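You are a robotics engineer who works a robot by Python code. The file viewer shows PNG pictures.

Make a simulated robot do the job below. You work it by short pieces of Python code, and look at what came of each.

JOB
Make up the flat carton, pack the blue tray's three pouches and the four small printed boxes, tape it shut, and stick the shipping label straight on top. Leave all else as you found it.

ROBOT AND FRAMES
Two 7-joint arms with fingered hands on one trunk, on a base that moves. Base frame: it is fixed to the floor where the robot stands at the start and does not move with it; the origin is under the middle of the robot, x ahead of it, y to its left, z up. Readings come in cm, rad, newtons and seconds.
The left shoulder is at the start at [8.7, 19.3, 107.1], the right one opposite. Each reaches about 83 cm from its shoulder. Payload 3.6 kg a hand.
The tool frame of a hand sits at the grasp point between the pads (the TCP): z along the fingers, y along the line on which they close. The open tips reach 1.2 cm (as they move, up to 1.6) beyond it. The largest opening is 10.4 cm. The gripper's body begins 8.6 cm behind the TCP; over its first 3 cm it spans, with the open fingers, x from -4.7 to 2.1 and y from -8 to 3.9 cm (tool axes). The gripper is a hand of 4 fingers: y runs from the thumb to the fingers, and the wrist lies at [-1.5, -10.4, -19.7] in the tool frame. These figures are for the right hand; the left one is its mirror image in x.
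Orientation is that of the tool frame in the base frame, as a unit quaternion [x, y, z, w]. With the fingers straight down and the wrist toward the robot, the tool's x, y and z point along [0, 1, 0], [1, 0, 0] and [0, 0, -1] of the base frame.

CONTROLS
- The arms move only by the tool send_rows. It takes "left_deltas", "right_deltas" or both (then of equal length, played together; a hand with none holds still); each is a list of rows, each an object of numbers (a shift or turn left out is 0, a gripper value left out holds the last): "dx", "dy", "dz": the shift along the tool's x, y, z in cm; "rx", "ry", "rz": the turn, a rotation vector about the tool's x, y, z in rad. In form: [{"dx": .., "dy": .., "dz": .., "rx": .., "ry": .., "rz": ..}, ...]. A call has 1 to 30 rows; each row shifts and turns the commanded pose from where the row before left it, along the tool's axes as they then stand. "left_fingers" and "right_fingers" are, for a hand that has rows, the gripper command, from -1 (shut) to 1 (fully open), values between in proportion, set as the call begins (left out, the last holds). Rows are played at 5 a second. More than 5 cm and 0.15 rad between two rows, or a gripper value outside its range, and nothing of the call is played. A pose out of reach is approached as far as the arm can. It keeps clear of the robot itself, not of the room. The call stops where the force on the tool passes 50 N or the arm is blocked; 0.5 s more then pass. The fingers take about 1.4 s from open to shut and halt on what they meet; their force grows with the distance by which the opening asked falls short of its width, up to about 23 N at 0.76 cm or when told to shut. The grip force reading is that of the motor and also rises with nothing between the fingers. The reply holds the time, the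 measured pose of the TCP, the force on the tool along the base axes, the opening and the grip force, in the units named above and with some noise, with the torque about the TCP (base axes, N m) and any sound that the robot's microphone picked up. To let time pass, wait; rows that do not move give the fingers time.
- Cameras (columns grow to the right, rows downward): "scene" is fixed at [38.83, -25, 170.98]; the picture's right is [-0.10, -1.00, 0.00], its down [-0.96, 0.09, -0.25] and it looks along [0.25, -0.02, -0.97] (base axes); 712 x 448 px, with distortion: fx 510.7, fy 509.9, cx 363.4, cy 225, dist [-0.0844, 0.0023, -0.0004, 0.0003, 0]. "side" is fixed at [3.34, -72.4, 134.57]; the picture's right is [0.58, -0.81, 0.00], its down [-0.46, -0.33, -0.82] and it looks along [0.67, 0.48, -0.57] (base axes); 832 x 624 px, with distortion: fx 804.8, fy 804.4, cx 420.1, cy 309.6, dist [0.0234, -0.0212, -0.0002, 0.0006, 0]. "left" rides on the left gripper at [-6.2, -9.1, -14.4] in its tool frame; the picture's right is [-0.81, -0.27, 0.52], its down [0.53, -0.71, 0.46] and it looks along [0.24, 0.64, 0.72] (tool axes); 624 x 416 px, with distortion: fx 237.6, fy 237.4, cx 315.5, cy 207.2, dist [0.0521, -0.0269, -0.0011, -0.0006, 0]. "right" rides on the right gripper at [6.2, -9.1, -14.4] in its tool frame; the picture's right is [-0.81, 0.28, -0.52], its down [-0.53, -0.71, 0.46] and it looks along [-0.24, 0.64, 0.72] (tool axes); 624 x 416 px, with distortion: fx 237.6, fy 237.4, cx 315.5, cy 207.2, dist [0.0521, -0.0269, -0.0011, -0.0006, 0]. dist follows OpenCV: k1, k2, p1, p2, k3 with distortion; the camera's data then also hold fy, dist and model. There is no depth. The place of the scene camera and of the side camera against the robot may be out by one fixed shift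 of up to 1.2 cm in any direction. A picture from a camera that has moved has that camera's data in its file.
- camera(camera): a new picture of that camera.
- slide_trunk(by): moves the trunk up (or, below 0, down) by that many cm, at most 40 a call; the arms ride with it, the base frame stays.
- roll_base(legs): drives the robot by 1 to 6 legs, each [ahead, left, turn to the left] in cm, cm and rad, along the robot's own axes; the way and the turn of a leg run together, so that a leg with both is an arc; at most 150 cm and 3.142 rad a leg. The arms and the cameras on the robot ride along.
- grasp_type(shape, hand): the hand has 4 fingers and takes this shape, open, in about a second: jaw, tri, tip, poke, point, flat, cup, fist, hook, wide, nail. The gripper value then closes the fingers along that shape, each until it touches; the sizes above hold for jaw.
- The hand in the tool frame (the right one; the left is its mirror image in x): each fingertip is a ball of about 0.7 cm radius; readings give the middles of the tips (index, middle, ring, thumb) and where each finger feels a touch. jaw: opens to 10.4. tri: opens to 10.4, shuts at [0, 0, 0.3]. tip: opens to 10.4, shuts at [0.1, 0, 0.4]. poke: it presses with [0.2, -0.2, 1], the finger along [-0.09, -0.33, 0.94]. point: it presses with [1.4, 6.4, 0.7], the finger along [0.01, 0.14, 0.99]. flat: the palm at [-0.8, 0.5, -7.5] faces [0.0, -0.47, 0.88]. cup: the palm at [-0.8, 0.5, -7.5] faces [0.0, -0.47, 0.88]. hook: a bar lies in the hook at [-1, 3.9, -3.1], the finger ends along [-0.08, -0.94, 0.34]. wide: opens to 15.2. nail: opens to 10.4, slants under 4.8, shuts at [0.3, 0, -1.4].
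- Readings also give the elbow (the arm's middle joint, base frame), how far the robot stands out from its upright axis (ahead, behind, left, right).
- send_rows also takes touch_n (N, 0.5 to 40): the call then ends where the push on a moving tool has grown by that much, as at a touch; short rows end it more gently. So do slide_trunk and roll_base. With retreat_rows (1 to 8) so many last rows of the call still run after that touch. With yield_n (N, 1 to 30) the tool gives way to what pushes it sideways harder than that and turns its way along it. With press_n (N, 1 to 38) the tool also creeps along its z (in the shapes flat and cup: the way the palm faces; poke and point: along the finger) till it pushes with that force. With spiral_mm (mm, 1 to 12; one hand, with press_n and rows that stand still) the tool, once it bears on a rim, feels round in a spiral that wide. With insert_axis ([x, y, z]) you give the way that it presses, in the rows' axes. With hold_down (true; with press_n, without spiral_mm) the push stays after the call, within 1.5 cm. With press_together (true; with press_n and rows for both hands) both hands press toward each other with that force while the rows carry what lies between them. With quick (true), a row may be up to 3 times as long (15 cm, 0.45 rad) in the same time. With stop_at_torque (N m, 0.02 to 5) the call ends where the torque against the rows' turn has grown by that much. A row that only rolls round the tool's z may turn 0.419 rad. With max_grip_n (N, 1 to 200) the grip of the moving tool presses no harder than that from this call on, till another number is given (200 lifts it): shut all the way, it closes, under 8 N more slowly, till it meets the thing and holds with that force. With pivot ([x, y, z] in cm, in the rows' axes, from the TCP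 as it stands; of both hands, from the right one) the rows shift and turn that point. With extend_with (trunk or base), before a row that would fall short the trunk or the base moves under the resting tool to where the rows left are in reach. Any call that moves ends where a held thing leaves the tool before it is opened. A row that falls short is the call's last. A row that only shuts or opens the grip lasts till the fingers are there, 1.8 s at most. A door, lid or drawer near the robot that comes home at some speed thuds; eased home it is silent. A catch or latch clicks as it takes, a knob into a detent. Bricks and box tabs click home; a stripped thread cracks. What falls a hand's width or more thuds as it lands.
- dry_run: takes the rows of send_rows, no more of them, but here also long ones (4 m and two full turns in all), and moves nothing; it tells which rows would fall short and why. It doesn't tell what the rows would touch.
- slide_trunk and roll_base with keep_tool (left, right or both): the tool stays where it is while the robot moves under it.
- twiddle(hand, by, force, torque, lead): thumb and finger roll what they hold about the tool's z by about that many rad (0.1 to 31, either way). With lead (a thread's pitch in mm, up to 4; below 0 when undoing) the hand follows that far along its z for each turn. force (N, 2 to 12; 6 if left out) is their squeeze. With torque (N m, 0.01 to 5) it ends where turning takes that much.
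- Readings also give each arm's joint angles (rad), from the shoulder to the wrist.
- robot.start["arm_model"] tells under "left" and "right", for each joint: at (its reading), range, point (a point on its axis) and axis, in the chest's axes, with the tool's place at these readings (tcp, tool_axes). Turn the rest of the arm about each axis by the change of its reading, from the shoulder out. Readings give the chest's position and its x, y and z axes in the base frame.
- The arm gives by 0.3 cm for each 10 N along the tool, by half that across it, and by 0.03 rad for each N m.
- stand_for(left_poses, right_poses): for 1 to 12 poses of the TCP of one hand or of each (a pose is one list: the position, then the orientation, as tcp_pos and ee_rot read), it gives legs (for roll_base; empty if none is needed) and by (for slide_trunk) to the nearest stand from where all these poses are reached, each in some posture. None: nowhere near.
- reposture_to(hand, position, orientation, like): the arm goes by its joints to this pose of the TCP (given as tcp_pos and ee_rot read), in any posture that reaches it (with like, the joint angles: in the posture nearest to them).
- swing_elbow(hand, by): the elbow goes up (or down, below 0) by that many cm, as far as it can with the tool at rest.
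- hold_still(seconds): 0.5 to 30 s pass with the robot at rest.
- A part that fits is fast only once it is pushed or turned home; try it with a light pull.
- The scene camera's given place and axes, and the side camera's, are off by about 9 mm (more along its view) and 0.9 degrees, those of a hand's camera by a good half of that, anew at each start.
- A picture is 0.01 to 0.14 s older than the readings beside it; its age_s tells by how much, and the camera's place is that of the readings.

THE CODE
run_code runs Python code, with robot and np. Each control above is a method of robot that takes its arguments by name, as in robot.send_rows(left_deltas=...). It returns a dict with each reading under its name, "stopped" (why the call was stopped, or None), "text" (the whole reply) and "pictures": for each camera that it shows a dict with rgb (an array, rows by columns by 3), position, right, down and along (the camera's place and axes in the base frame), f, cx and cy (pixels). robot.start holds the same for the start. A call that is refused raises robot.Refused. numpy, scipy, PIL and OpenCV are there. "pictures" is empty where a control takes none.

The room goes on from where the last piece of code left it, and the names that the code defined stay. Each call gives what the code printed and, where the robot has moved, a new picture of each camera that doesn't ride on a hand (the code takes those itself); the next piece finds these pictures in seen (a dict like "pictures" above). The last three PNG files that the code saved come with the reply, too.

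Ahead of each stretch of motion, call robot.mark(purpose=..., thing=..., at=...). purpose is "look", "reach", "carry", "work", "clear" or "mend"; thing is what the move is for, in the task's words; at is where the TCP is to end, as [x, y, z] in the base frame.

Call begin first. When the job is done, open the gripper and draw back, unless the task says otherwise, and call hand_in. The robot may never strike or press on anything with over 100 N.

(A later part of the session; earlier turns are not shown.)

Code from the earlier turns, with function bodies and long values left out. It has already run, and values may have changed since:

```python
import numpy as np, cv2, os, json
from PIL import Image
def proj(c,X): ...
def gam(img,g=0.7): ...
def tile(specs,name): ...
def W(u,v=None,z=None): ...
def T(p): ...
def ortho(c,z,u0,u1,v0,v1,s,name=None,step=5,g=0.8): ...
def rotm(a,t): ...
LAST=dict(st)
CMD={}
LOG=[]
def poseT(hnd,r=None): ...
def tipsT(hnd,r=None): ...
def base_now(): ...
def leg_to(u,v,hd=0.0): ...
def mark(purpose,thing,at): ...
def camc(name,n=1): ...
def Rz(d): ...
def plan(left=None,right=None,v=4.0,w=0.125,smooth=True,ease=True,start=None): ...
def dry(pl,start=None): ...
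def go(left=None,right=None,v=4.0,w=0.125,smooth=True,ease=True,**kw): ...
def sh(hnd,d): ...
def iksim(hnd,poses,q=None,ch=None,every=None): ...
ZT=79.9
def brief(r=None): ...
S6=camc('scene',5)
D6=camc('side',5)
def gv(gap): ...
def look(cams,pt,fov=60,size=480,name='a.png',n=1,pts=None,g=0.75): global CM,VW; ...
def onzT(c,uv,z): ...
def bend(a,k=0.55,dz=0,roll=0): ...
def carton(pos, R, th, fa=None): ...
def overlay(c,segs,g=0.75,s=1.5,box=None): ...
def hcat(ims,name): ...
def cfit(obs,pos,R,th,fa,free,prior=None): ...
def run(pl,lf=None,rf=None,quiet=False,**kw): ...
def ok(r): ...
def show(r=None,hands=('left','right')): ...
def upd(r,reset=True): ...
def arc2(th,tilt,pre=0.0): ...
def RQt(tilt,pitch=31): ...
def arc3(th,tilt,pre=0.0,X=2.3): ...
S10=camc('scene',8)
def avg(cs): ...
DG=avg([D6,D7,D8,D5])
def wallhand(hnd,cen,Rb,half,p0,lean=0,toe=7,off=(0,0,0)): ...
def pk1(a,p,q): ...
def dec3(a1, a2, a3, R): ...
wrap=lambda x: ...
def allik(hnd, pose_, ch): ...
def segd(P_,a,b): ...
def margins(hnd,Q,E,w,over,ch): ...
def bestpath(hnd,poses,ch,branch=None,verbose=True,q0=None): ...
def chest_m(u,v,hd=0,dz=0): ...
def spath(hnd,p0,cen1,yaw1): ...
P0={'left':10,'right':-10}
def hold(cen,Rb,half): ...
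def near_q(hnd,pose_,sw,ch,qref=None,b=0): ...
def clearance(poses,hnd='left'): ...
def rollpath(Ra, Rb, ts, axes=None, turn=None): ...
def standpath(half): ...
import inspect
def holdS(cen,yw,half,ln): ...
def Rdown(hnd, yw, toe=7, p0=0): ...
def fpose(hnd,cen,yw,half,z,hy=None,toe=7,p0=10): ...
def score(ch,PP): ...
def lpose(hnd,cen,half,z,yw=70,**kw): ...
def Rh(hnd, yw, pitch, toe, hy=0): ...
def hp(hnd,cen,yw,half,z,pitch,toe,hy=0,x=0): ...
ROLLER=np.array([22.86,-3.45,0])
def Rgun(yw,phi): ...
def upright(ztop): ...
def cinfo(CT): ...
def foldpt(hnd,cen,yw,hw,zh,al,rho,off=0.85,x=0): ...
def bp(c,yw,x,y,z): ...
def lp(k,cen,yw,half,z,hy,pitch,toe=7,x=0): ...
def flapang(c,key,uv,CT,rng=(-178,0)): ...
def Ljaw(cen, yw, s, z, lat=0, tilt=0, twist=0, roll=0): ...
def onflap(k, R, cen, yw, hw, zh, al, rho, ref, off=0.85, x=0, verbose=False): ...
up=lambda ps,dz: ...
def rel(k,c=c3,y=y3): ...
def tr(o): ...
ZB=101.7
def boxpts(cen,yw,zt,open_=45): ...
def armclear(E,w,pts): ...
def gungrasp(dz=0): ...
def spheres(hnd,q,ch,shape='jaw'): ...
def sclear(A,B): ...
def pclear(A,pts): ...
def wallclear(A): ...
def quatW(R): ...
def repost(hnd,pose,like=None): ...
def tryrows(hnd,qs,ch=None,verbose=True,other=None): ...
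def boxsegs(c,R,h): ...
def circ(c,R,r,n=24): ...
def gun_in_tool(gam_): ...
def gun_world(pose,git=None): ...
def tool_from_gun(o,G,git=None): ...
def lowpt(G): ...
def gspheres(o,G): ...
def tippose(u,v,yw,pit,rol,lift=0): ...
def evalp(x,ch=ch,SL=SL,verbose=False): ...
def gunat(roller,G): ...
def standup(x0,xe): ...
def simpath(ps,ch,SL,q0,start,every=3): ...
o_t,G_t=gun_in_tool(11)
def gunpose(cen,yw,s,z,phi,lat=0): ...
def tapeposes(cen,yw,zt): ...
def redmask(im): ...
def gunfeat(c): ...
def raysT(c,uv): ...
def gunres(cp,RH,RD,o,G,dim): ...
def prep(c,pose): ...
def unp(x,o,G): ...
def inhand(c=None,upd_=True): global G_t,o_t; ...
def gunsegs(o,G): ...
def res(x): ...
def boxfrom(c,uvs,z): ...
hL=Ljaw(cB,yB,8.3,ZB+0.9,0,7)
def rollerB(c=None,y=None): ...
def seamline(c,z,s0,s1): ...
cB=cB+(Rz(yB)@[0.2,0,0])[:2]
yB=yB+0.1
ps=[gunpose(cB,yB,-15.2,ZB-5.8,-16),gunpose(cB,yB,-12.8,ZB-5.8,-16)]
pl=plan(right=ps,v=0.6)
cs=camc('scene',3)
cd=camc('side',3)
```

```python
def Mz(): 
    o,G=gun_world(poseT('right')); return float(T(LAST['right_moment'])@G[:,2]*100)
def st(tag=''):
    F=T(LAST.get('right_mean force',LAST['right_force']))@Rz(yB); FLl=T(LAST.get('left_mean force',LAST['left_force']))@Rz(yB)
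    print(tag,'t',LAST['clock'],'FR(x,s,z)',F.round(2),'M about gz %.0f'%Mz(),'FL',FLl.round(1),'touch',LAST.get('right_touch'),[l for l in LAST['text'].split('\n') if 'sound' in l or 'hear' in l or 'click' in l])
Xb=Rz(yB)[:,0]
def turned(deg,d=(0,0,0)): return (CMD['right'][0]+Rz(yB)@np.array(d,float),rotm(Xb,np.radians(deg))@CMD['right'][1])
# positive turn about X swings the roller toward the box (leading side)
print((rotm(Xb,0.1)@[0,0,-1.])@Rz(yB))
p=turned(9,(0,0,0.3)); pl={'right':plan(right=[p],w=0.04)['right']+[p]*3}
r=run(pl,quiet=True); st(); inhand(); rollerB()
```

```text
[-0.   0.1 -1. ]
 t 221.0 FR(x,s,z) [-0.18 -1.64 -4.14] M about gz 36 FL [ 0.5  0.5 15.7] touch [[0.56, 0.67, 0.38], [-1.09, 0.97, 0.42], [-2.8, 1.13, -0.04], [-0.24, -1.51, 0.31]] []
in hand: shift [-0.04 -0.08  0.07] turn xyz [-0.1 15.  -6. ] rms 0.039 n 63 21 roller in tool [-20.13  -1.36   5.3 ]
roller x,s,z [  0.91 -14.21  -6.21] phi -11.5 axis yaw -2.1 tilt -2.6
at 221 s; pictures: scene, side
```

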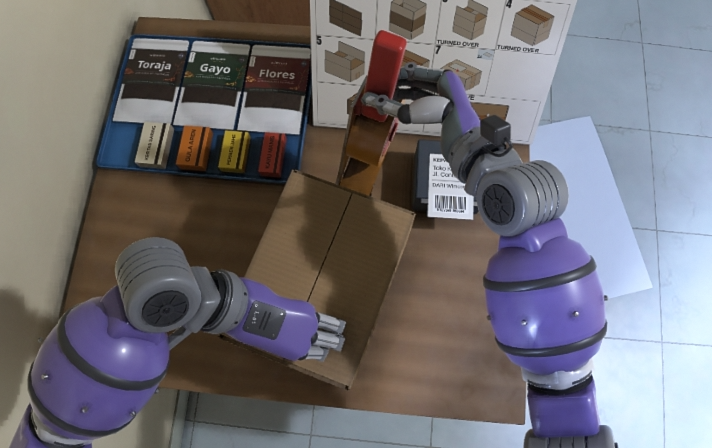

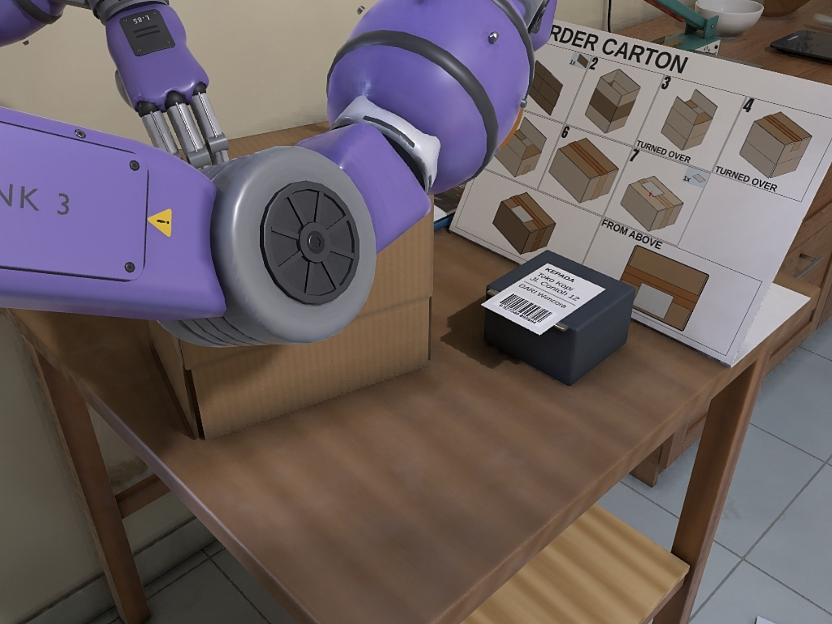

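```python
p=turned(0,(0,0,2.0)); pl={'right':plan(right=[p],v=0.4)['right']+[p]*3}
r=run(pl,quiet=True); st(); inhand(); rollerB()
cs=camc('scene',3); cd=camc('side',3); cr=camc('right',2)
tile([(gam(cs['rgb'],0.55),280,90,440,230,4.5,20,None),(gam(cr['rgb'],0.55),280,200,560,416,2.9,20,None)],'a.png')
```

```text
t 223.1 FR(x,s,z) [-0.17 -2.46 -4.08] M about gz 47 FL [ 0.7  1.  16.2] touch [[0.58, 0.73, 0.4], [-1.08, 0.83, 0.44], [-2.77, 0.99, -0.05], [-0.07, -1.43, 0.3]] []
in hand: shift [-0.14 -0.18 -0.05] turn xyz [-0.8 14.1 -5.4] rms 0.052 n 64 21 roller in tool [-20.29  -1.66   4.9 ]
roller x,s,z [  0.7  -14.01  -4.28] phi -11.8 axis yaw -2.6 tilt -1.7
at 223 s; pictures: scene, side, a.png
```

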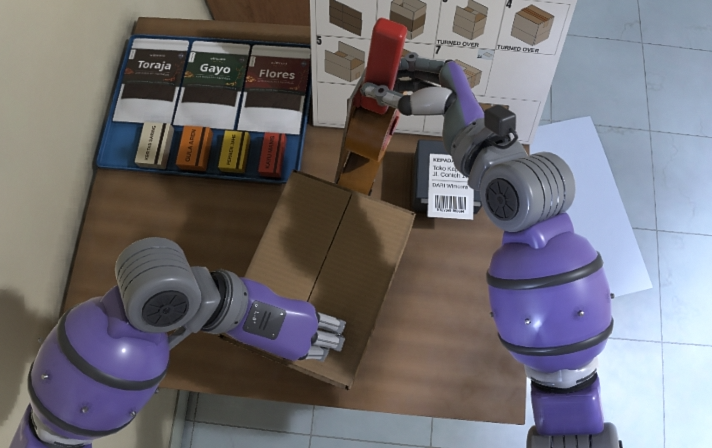

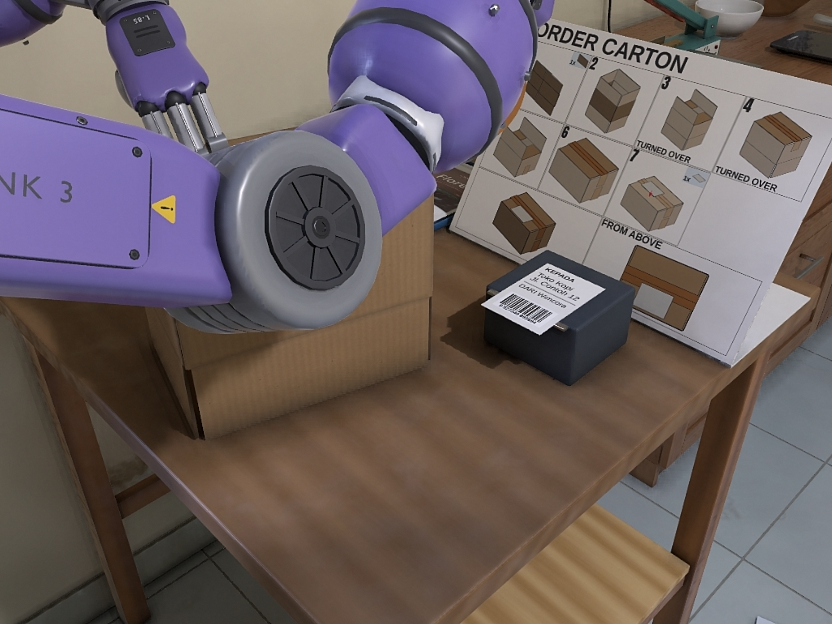

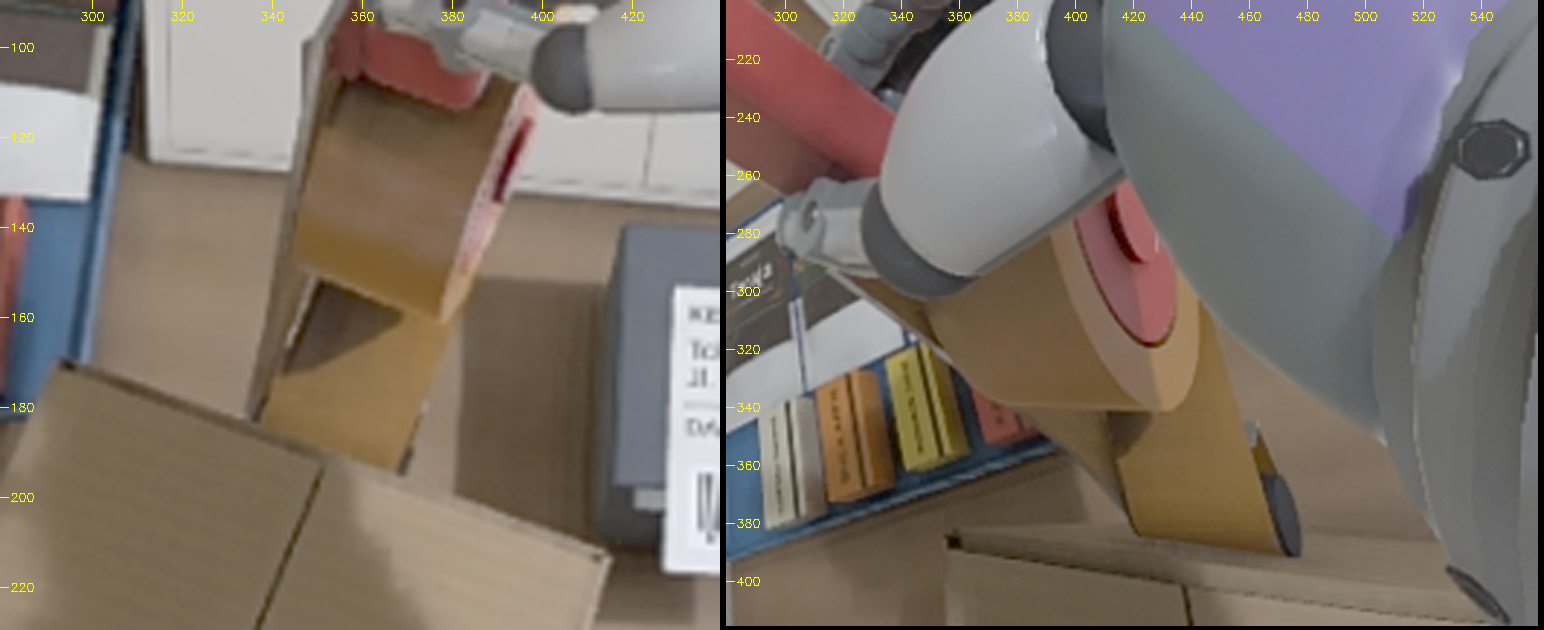

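```python
cr=camc('right',8); o,G=gun_world(poseT('right'))
look([cr],o+G@ROLLER,fov=24,size=800,name='a.png',g=0.5)
P=[bp(cB,yB,x,-12.55,z) for x in(-9.1,9.1) for z in(ZB-0.3,ZB-12.6,ZT)]
S=[(P[0],P[3]),(P[1],P[4]),(P[2],P[5]),(bp(cB,yB,2.4,-12.55,ZB-4.3),bp(cB,yB,2.4,-12.55,ZB-9)),(bp(cB,yB,-2.4,-12.55,ZB-4.3),bp(cB,yB,-2.4,-12.55,ZB-9))]
Image.fromarray(np.hstack([VW[0]['rgb'],overlay(VW[0],S+gunsegs(o,G),g=1,s=1)])).save('a.png')
print((T(cr['position'])-[cB[0],cB[1],ZB])@Rz(yB))
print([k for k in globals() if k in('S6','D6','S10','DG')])
tile([(gam(D6['rgb'] if isinstance(D6,dict) else D6,0.8),440,20,832,370,3,50,None)],'b.png')
```

```text
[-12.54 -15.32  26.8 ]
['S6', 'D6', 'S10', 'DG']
at 223 s; pictures: a.png, b.png
```

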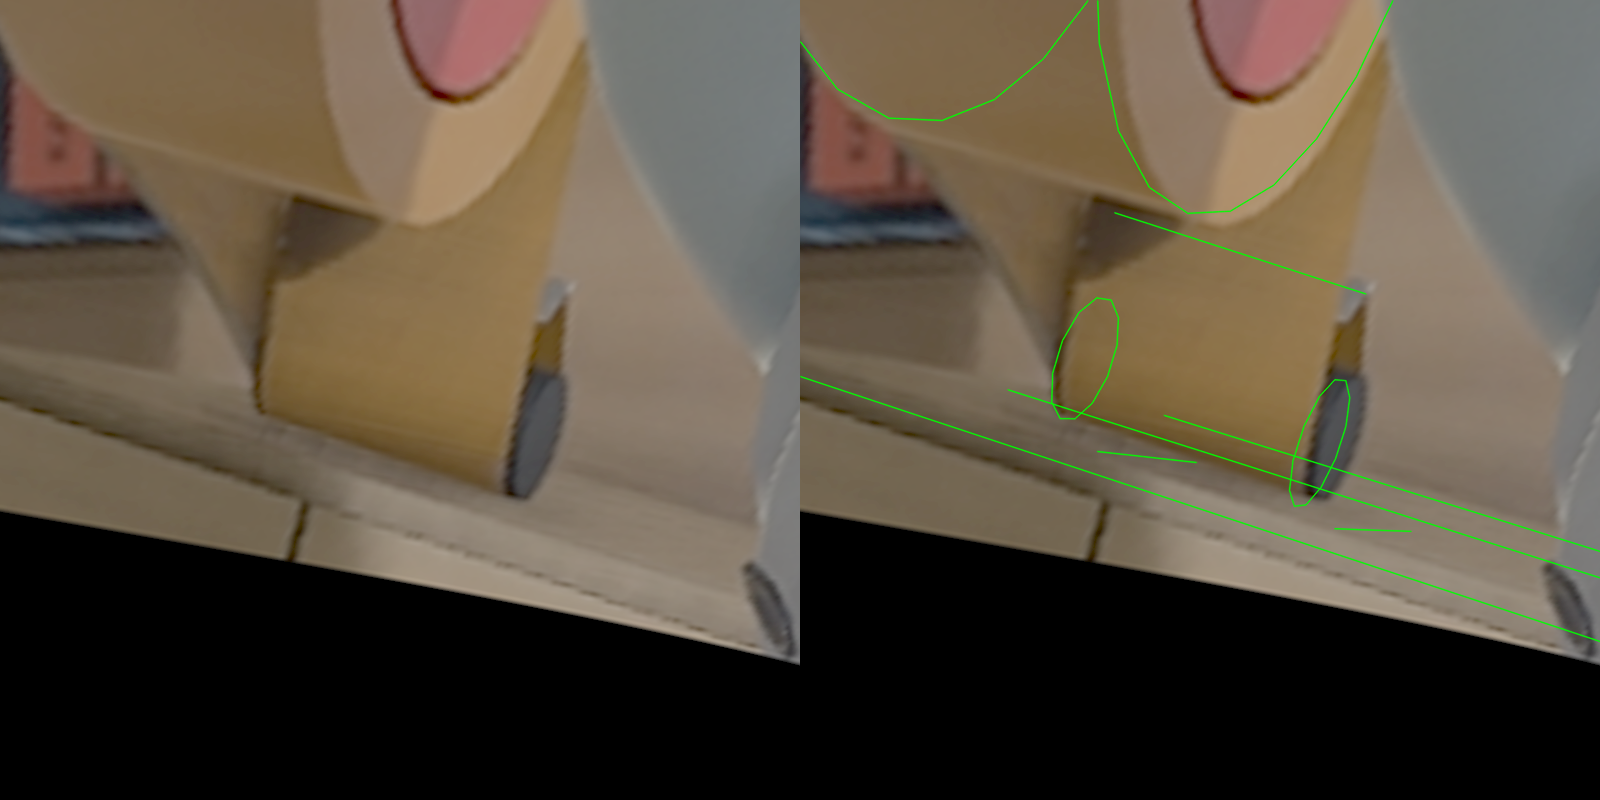

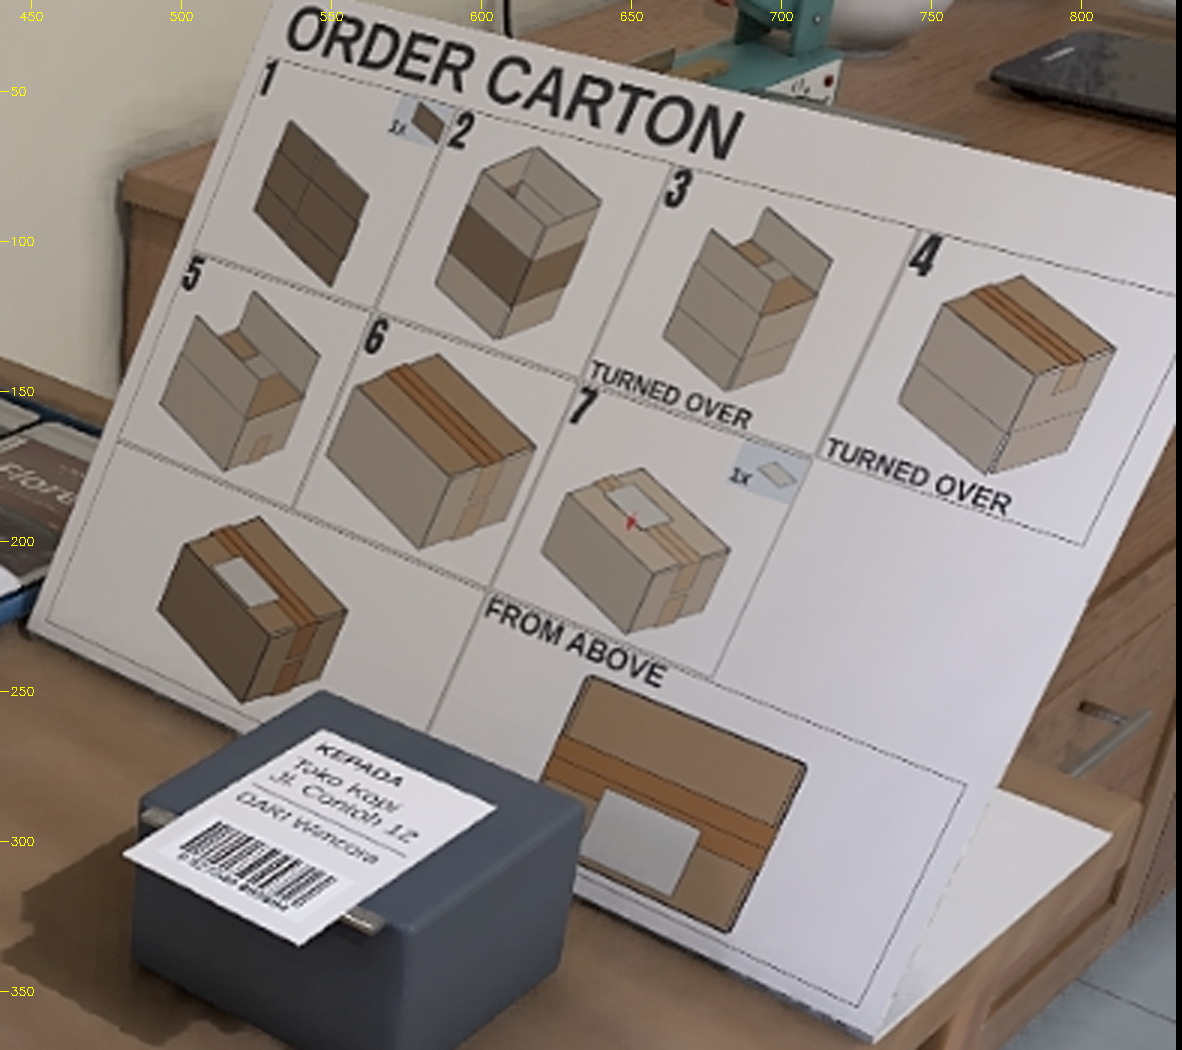

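```python
p1=turned(0,(-0.5,0,-1.7)); p2=turned(7,(-0.5,0,-1.7)); pl={'right':plan(right=[p1,p2],v=0.7,w=0.04)['right']+[p2]*4}
r=run(pl,quiet=True); st(); cr=camc('right',6); inhand(cr); rollerB(); o,G=gun_world(poseT('right'))
look([cr],o+G@ROLLER,fov=26,size=700,name='a.png',g=0.5)
Image.fromarray(np.hstack([VW[0]['rgb'],cv2.resize(gam(cr['rgb'],0.55),(1050,700))])).save('a.png'); print(LAST['right_finger_gap'],LAST['right_grasp_force'],np.array(LAST['right_fingertips']))
```

```text
t 225.4 FR(x,s,z) [ 0.31 -3.2  -4.07] M about gz 60 FL [ 0.6  0.2 16. ] touch [[0.58, 0.81, 0.35], [-1.3, 1.04, 0.51], [-2.88, 1.49, -0.06], [0.0, -1.46, 0.3]] []
in hand: shift [-0.15 -0.11  0.  ] turn xyz [ -3.5  14.9 -12.3] rms 0.042 n 65 13 roller in tool [-20.23   0.99   5.27]
roller x,s,z [  0.34 -14.23  -5.96] phi -11.5 axis yaw -4.6 tilt -1.3
1.22 23.1 [[ 0.72  1.07  0.36]
 [-1.19  1.53  0.32]
 [-2.85  1.86 -0.07]
 [-0.08 -1.89  0.36]]
at 225 s; pictures: scene, side, a.png
```

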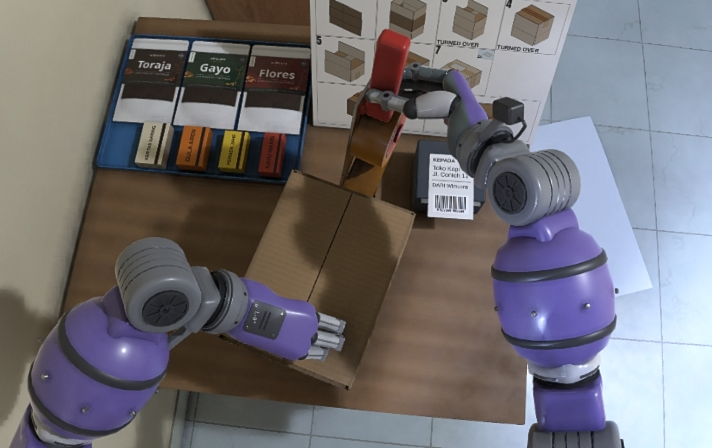

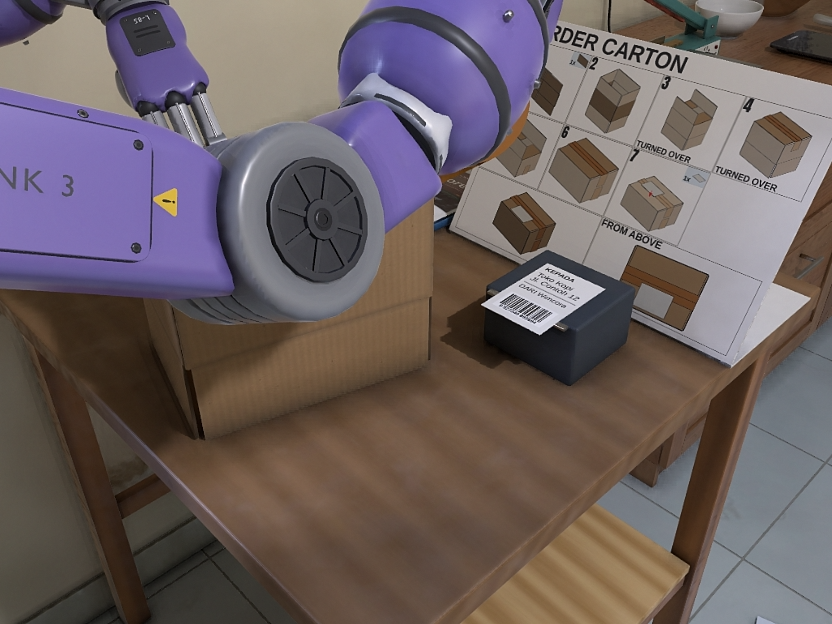

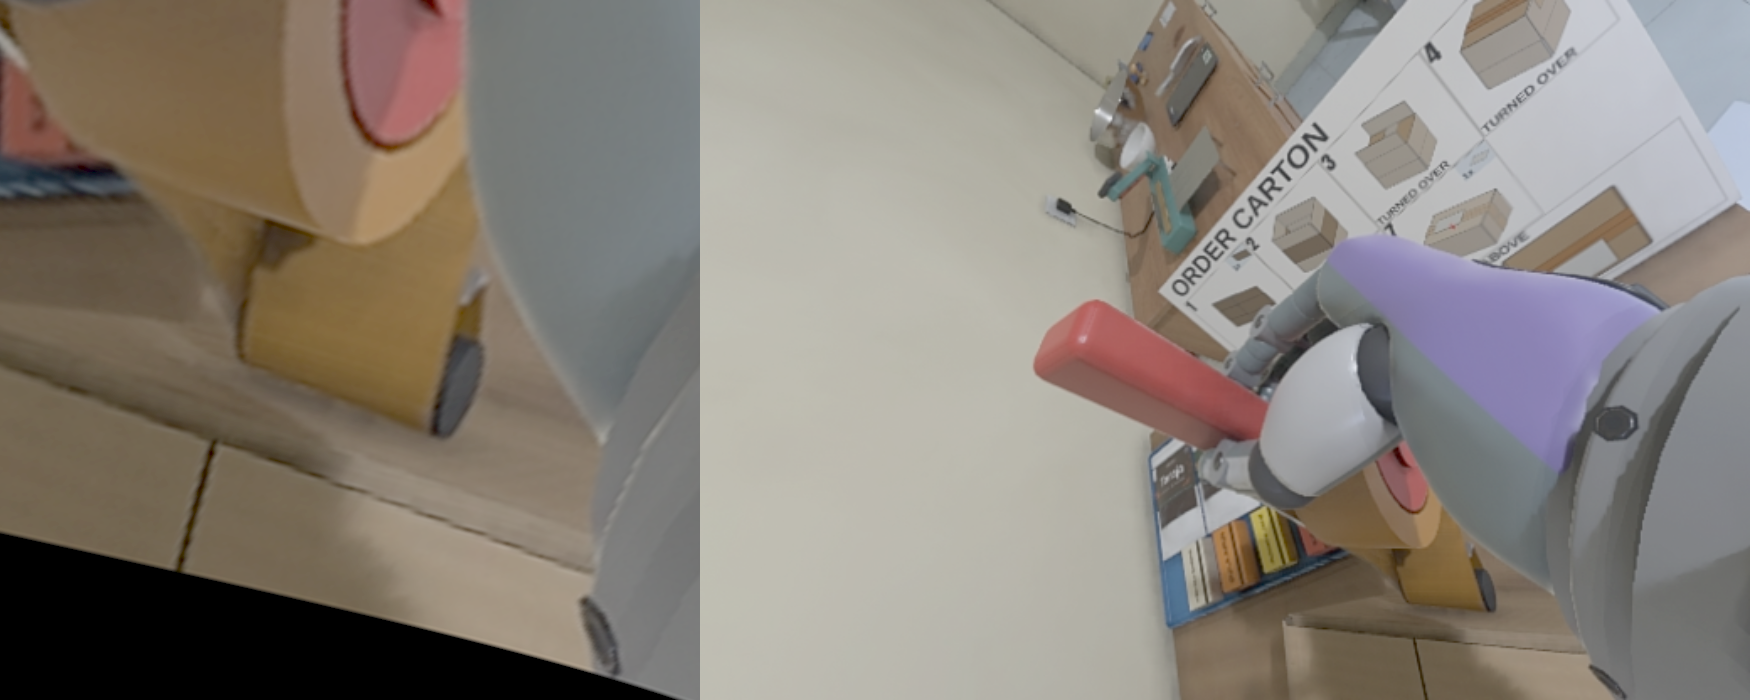

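```python
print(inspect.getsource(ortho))
p,R=poseT('right'); print('TCP',((p-[cB[0],cB[1],ZB])@Rz(yB)).round(2),'M box frame',(T(LAST['right_moment'])@Rz(yB)*100).round(0))
for l in LOG[-6:]: print(l['clock'],(T(l['right_moment'])@Rz(yB)*100).round(0),(T(l.get('right_mean force',l['right_force']))@Rz(yB)).round(2))
print(type(S6),type(DG),type(S10))
ortho(S10,80.3,50,78,18,38,36,'a.png',2,0.55)
ortho(S6,80.3,50,78,18,38,36,'b.png',2,0.55)
a=np.array(Image.open('a.png')); b=np.array(Image.open('b.png')); Image.fromarray(np.hstack([a,b])).save('a.png')
tile([(gam(DG['rgb'],0.55),90,150,330,270,6,20,None)],'b.png')
```

```text
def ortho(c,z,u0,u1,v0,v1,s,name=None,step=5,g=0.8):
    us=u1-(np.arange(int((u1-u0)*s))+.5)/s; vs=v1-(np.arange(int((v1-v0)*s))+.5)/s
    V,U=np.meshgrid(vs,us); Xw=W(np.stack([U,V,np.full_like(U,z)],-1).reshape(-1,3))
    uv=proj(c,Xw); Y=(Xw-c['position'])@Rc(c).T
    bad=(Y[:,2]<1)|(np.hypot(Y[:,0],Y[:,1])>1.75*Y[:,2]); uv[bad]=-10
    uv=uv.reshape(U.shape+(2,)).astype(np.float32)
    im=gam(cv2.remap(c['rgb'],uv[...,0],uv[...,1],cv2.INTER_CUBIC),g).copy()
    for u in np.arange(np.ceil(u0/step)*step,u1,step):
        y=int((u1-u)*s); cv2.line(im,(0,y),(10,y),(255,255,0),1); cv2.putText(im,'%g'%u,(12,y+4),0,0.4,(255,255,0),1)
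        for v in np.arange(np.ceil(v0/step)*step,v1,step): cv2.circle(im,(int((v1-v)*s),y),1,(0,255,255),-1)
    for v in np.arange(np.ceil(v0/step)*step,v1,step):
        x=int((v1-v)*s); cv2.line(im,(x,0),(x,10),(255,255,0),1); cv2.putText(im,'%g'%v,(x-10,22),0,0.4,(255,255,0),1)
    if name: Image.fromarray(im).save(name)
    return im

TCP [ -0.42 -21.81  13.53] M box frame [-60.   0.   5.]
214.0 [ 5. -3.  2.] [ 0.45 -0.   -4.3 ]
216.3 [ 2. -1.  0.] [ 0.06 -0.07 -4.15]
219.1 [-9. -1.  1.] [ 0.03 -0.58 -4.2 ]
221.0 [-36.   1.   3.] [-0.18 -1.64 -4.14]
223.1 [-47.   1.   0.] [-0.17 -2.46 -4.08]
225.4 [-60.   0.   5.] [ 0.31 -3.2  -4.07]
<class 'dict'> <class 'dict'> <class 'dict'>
at 225 s; pictures: a.png, b.png
```

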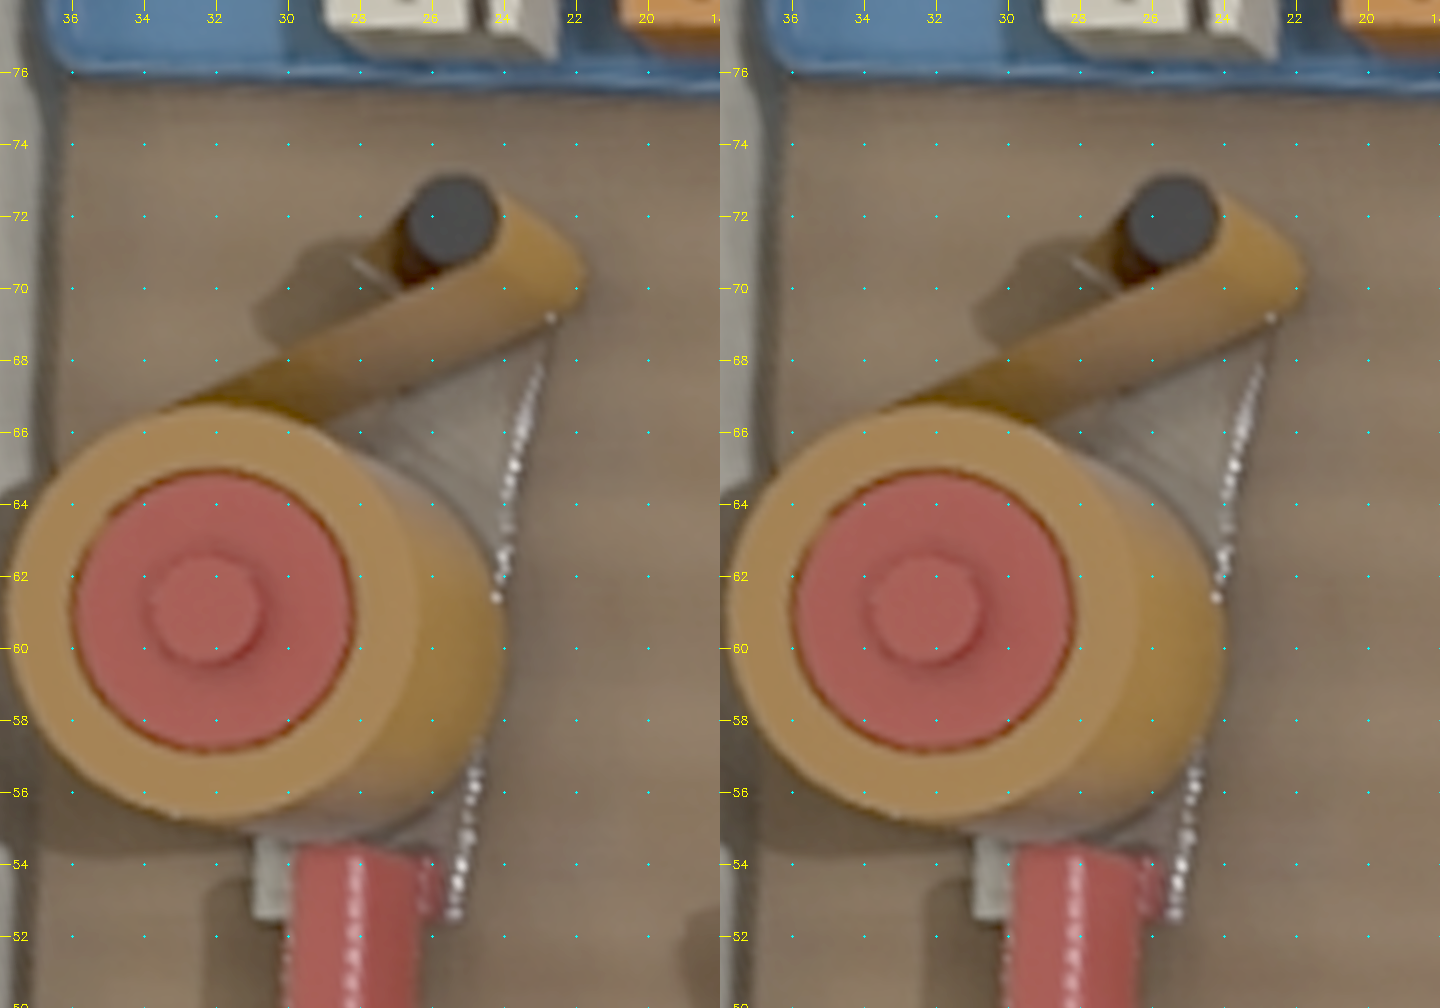

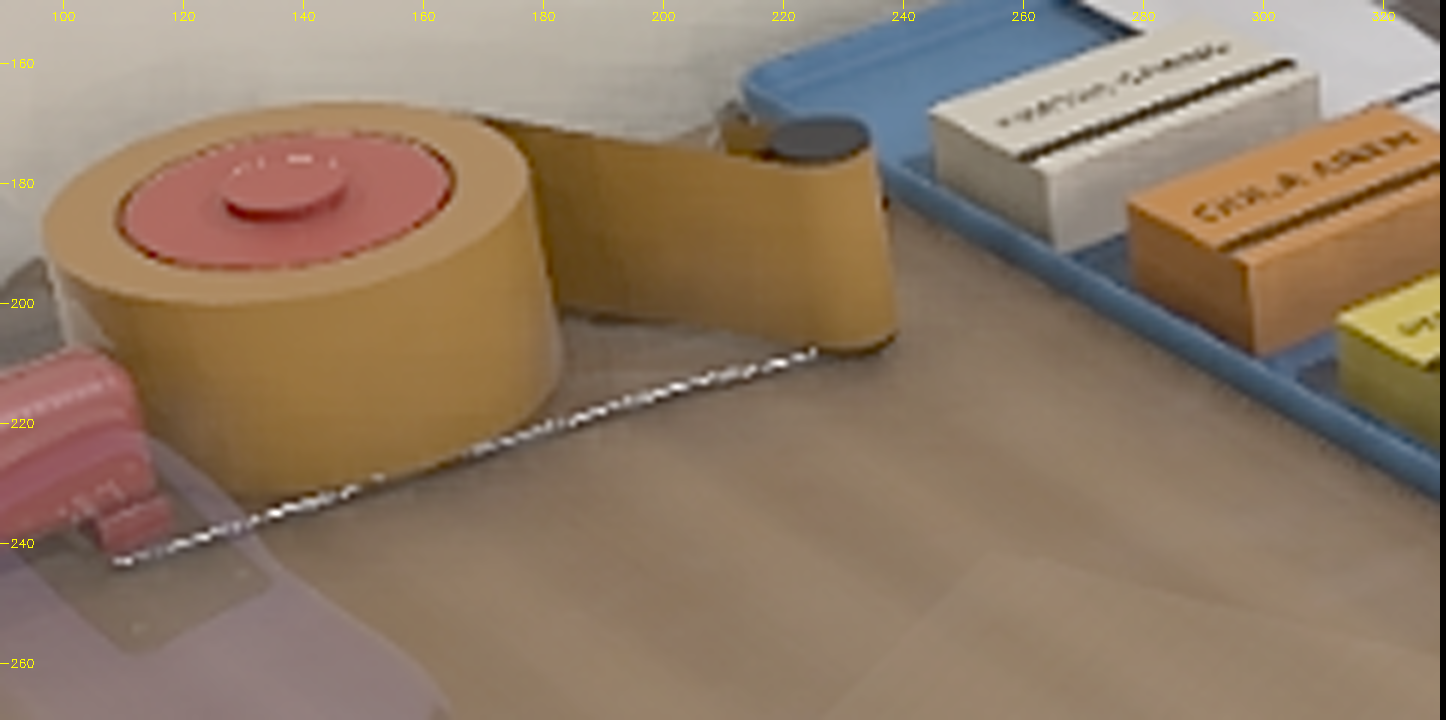

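```python
def yawed(ps,deg):
    o,G=gun_world(ps); c=o+G@ROLLER; R=Rz(deg); return (c+R@(ps[0]-c),R@ps[1])
p1=yawed(turned(2),-2.5); 
o,G=gun_world(p1); Gb=Rz(yB).T@G; print('axis yaw after',np.degrees(np.arctan2(-Gb[1,2],-Gb[0,2])))
if abs(np.degrees(np.arctan2(-Gb[1,2],-Gb[0,2])))>4.6: p1=yawed(turned(2),2.5)
p2=(p1[0]+[0,0,1.5],p1[1]); pl={'right':plan(right=[p1],w=0.03)['right']+[p1]*2+plan(right=[p2],v=0.4,start={'right':p1})['right']+[p2]*3}
r=run(pl,quiet=True); st(); cr=camc('right',6); inhand(cr); rollerB(); o,G=gun_world(poseT('right')); print((T(LAST['right_moment'])@Rz(yB)*100).round(0))
look([cr],o+G@ROLLER,fov=26,size=700,name='a.png',g=0.5)
Image.fromarray(np.hstack([VW[0]['rgb'],cv2.resize(gam(cr['rgb'],0.55),(1050,700))])).save('a.png')
```

```text
axis yaw after -7.321110824338887
 t 228.1 FR(x,s,z) [-0.05 -2.8  -4.01] M about gz 62 FL [ 0.8  0.9 16.2] touch [[0.59, 0.8, 0.45], [-1.04, 1.06, 0.52], [-2.91, 1.54, 0.06], [0.0, -1.49, 0.32]] []
in hand: shift [-0.21 -0.01  0.13] turn xyz [ -4.4  15.  -13.8] rms 0.028 n 65 11 roller in tool [-20.22   1.69   5.44]
roller x,s,z [  0.53 -14.17  -4.53] phi -11.8 axis yaw -3.2 tilt -1.2
[-62.   2.   3.]
at 228 s; pictures: scene, side, a.png
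```

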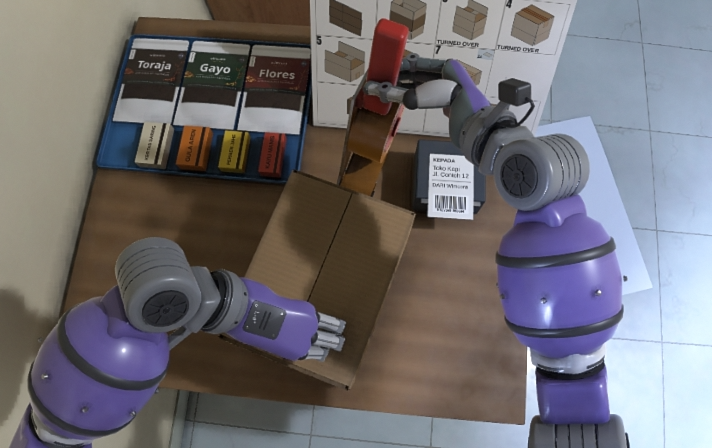

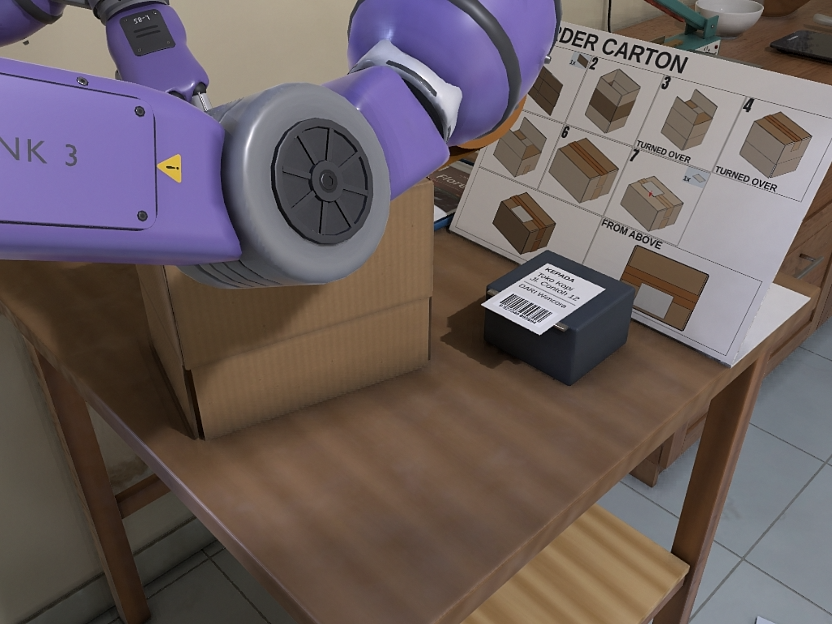

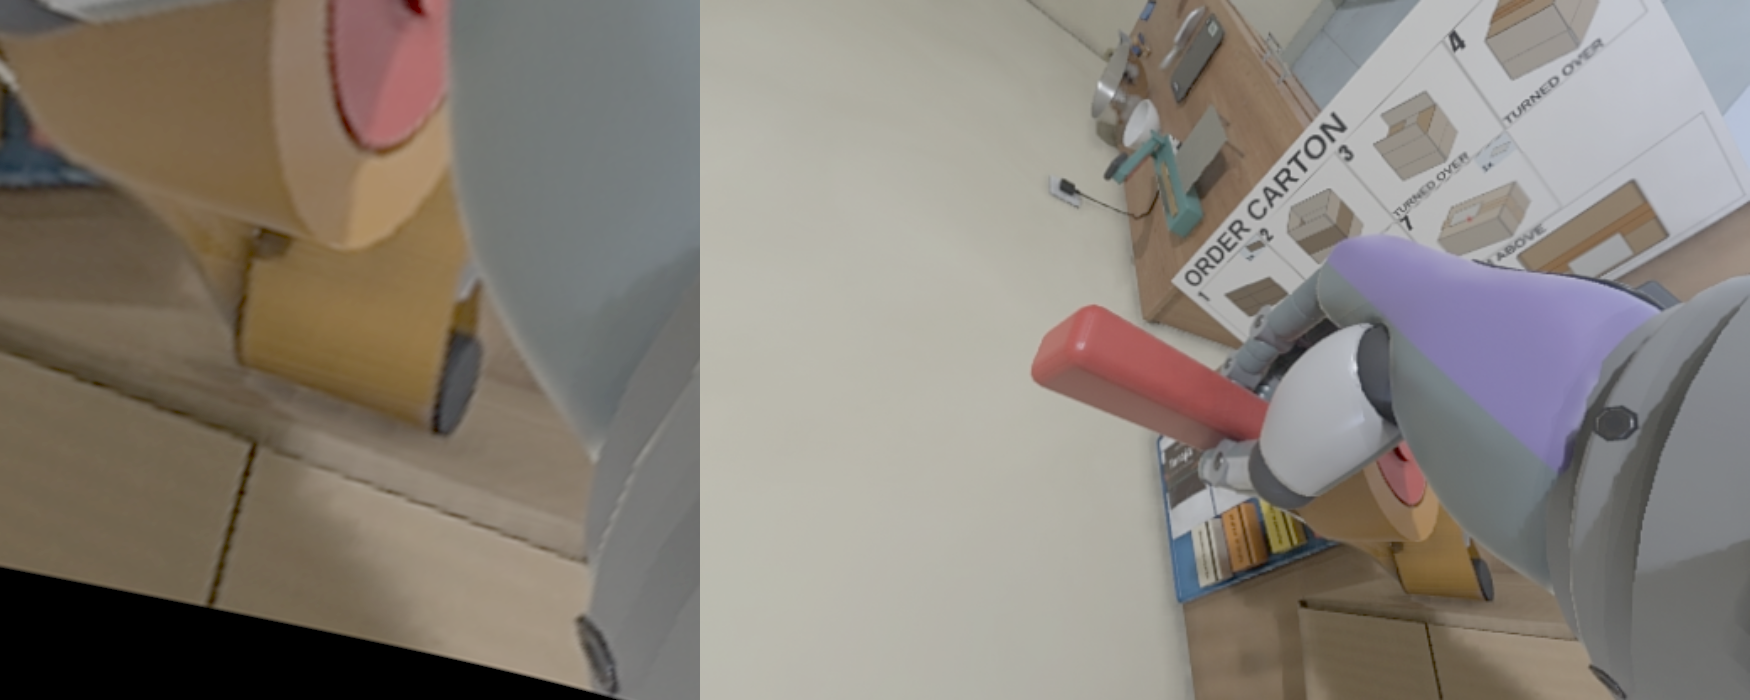

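```python
pts=np.array([tr([(S6,a),(D6,b)]) for a,b in(((312,126),(448,229)),((436,53),(634,156)),((505,4),(747,105)),((529,144),(731,366)))]); print(pts.round(1))
c_=pts.mean(0); nB=np.linalg.svd(pts-c_)[2][-1]; nB*=-np.sign(nB[0]); print(nB,c_); BOARD=(c_,nB)
def boardclear(A): return ((A[:,:3]-BOARD[0])@BOARD[1]-A[:,3]).min()
sv=(o_t.copy(),G_t.copy())
for phi in(-35,-45,-55,-62):
    ps=gunpose(cB,yB,-14.1,ZB-6,phi); Gs=gspheres(*gun_world(ps)); s_=''
    for b in((9,-17,5),(13,-17,5),(13,-17,12),(16,-17,8)):
        ch_=chest_m(*b,1.7); Q,mm,c,E=bestpath('right',[ps],ch_,branch=0,verbose=False); S_=spheres('right',Q[0],ch_); s_+=' | %s m%.2f q %s'%(b,mm[0],Q[0,3:].round(1))
    print(phi,'tcp',ps[0].round(0),'board gun %.1f hand %.1f'%(boardclear(Gs),boardclear(S_)),s_)
for b in((9,-17,5),(13,-17,5),(13,-17,12),(16,-17,8)):
    Q,mm,c,E=bestpath('left',[CMD['left']],chest_m(*b,1.7),branch=0,verbose=False); print(b,mm,Q[0].round(2),E[0].round(0))
```

```text
[[ 86.6  -4.7  80.4]
 [ 94.4 -26.6  95.3]
 [ 99.2 -36.5 102.6]
 [ 85.9 -46.6  79.9]]
[-0.87  0.01  0.49] [ 91.53 -28.61  89.55]
-35 tcp [ 82. -19. 111.] board gun 10.9 hand 11.5  | (9, -17, 5) m0.18 q [ 0.4 -0.1 -1.2  0.9] | (13, -17, 5) m0.93 q [ 0.9  1.9 -0.8  1.4] | (13, -17, 12) m1.05 q [ 1.1  1.5 -1.   1.5] | (16, -17, 8) m1.02 q [ 1.2  1.5 -1.   1.6]
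-45 tcp [ 85. -20. 108.] board gun 9.4 hand 8.6  | (9, -17, 5) m-4.22 q [ 0.2 -0.  -1.3  1. ] | (13, -17, 5) m-0.29 q [ 0.2 -0.  -1.2  1. ] | (13, -17, 12) m0.86 q [ 0.7  1.5 -1.1  1.4] | (16, -17, 8) m0.97 q [ 0.9  1.9 -0.9  1.5]
-55 tcp [ 86. -20. 105.] board gun 7.4 hand 6.4  | (9, -17, 5) m-8.27 q [ 0.2 -0.  -1.3  1.1] | (13, -17, 5) m-4.37 q [ 0.2 -0.  -1.3  1.1] | (13, -17, 12) m-2.19 q [ 0.2 -0.  -1.3  1.1] | (16, -17, 8) m-0.51 q [ 0.2 -0.  -1.3  1.1]
-62 tcp [ 87. -21. 102.] board gun 4.7 hand 7.5  | (9, -17, 5) m-10.92 q [ 0.2 -0.  -1.4  1.2] | (13, -17, 5) m-7.05 q [ 0.2 -0.  -1.4  1.1] | (13, -17, 12) m-4.89 q [ 0.2 -0.  -1.4  1.1] | (16, -17, 8) m-3.22 q [ 0.2 -0.  -1.4  1.1]
(9, -17, 5) [0.75] [ 1.29  0.76 -1.15  1.92  1.69 -1.26 -0.99] [ 30.  24. 118.]
(13, -17, 5) [0.68] [ 1.12  0.79 -0.98  2.09  1.6  -1.33 -0.89] [ 32.  24. 116.]
(13, -17, 12) [0.69] [ 1.32  0.68 -1.22  1.99  1.67 -1.25 -0.95] [ 31.  24. 118.]
(16, -17, 8) [0.64] [ 1.12  0.77 -1.01  2.17  1.58 -1.32 -0.85] [ 33.  25. 115.]
at 228 s; pictures: none, as the robot has not moved
```

```python
for b in((16,-17,12),(17,-17,14)):
    ch_=chest_m(*b,1.7); print(b,[bestpath('right',[gunpose(cB,yB,-14.1,ZB-6,ph)],ch_,branch=0,verbose=False)[1].round(2) for ph in(-12,-50,-55)],bestpath('left',[CMD['left']],ch_,branch=0,verbose=False)[1])
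# predicted left elbow while the base moves
q=np.array(LAST['left_joint angles']); b0,h0=base_now()
for t in np.linspace(0.1,1,10):
    ch_=chest_m(b0[0]+(16.5-b0[0])*t,b0[1]+(-17.3-b0[1])*t,np.degrees(h0)+(13-np.degrees(h0))*t,1.7); q=iksim('left',[CMD['left']],q,ch_)[-1][0]
print(q.round(2),wallclear(spheres('left',q,ch_)))
keep=dict(CMD); mark('work','tape',gunpose(cB,yB,-14.1,ZB-6,-50)[0])
r=robot.roll_base(legs=[leg_to(16.5,-17.3,np.radians(13))],keep_tool='both'); upd(r); show(r); st(); print(base_now())
for k in P0: print(k,CMD[k][0]-keep[k][0])
```

```text
(16, -17, 12) [array([1.06]), array([0.97]), array([0.49])] [0.68]
(17, -17, 14) [array([1.04]), array([0.99]), array([0.92])] [0.67]
[ 0.96  0.57 -0.82  2.12  1.48 -1.56 -0.89] 10.641943548694318
t 231.5 
L p [ 46.86  -8.68 103.1 ] y [-0.3  -0.95  0.01] z [ 0.12 -0.05 -0.99] F [ 0.6  0.7 17.2] M [-0.13  0.14 -0.02] gap 6.89 0.5 elb [ 31.  21. 111.] q [ 0.95  0.56 -0.82  2.08  1.5  -1.55 -0.9 ] touch [[-0.92, 4.39, 1.1], None, None, [-0.31, -4.64, 1.08]]
R p [ 75.39 -17.43 116.65] y [ 0.86 -0.26 -0.44] z [ 0.19  0.96 -0.21] F [ 2.7 -0.7 -5.1] M [-0.16 -0.59  0.01] gap 1.28 23.0 elb [ 42. -47. 108.] q [ 0.74  0.53 -0.21  1.89  0.83 -1.12  1.76] touch [[0.53, 0.65, 0.39], [-1.19, 1.14, 0.42], [-2.9, 1.51, -0.03], [0.17, -1.46, 0.31]]
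 t 231.5 FR(x,s,z) [ 0.16 -2.82 -5.1 ] M about gz 61 FL [ 0.8 -0.4 17.2] touch [[0.53, 0.65, 0.39], [-1.19, 1.14, 0.42], [-2.9, 1.51, -0.03], [0.17, -1.46, 0.31]] []
(array([ 16.53, -16.75]), np.float64(0.21558897417550102))
left [ 0.15 -0.24  0.7 ]
right [-0.01 -0.23 -0.1 ]
at 231 s; pictures: scene, side
```

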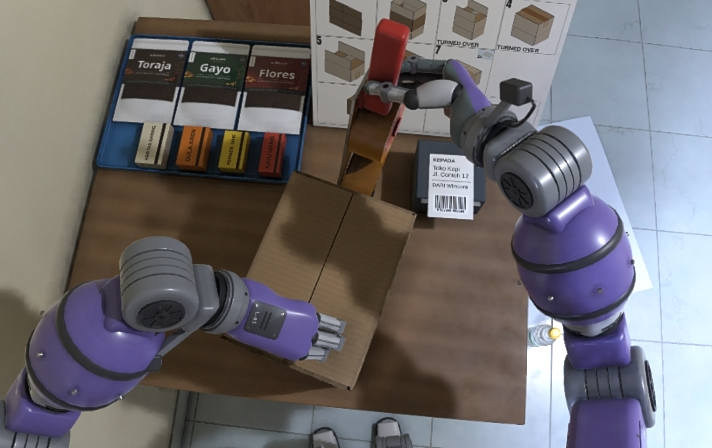

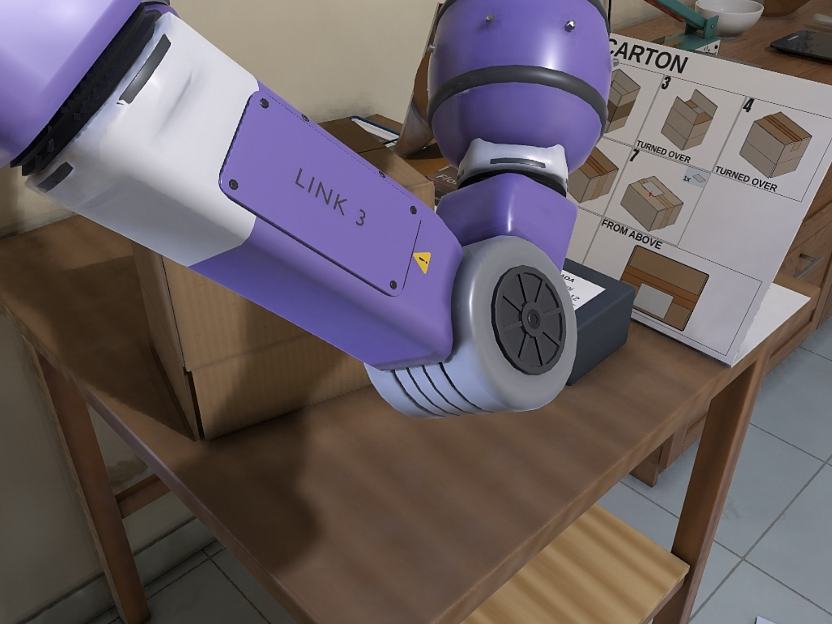

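```python
inhand(); p_=rollerB()
ps=[gunpose(cB,yB,p_[1]+ds,ZB+z,ph,lat=x) for ds,z,ph,x in((0,-5.6,-24,0.3),(0.05,-6,-38,0.15),(0.15,-6,-52,0.1))]
pl=plan(right=ps,v=1.6,w=0.07); pl['right']+=[ps[-1]]*3; d=dry(pl)
if 'every row is in reach' in d['text']:
    r=run(pl,quiet=True); st(); cr=camc('right',6); inhand(cr); rollerB(); o,G=gun_world(poseT('right')); print((T(LAST['right_moment'])@Rz(yB)*100).round(0))
    look([cr],o+G@ROLLER,fov=36,size=700,name='a.png',g=0.5)
    Image.fromarray(np.hstack([VW[0]['rgb'],cv2.resize(gam(cr['rgb'],0.55),(1050,700))])).save('a.png')
```

```text
in hand: shift [-0.19  0.01  0.01] turn xyz [ -4.1  15.  -13.9] rms 0.026 n 65 11 roller in tool [-20.21   1.7    5.3 ]
roller x,s,z [  0.29 -14.16  -4.58] phi -11.8 axis yaw -2.8 tilt -1.2
every row is in reach
 t 234.5 FR(x,s,z) [-0.34 -3.96 -4.38] M about gz 61 FL [0.1 0.4 8.6] touch [[0.4, 0.8, 0.38], [-1.17, 1.06, 0.48], [-2.85, 1.49, -0.01], [0.21, -1.49, 0.33]] []
in hand: shift [-0.31 -0.1   0.14] turn xyz [ -3.3  14.3 -13.2] rms 0.043 n 64 12 roller in tool [-20.41   1.34   5.19]
roller x,s,z [ -0.16 -14.06  -5.77] phi -52.0 axis yaw 0.8 tilt -0.2
[-61.  -0.  -1.]
at 235 s; pictures: scene, side, a.png
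```

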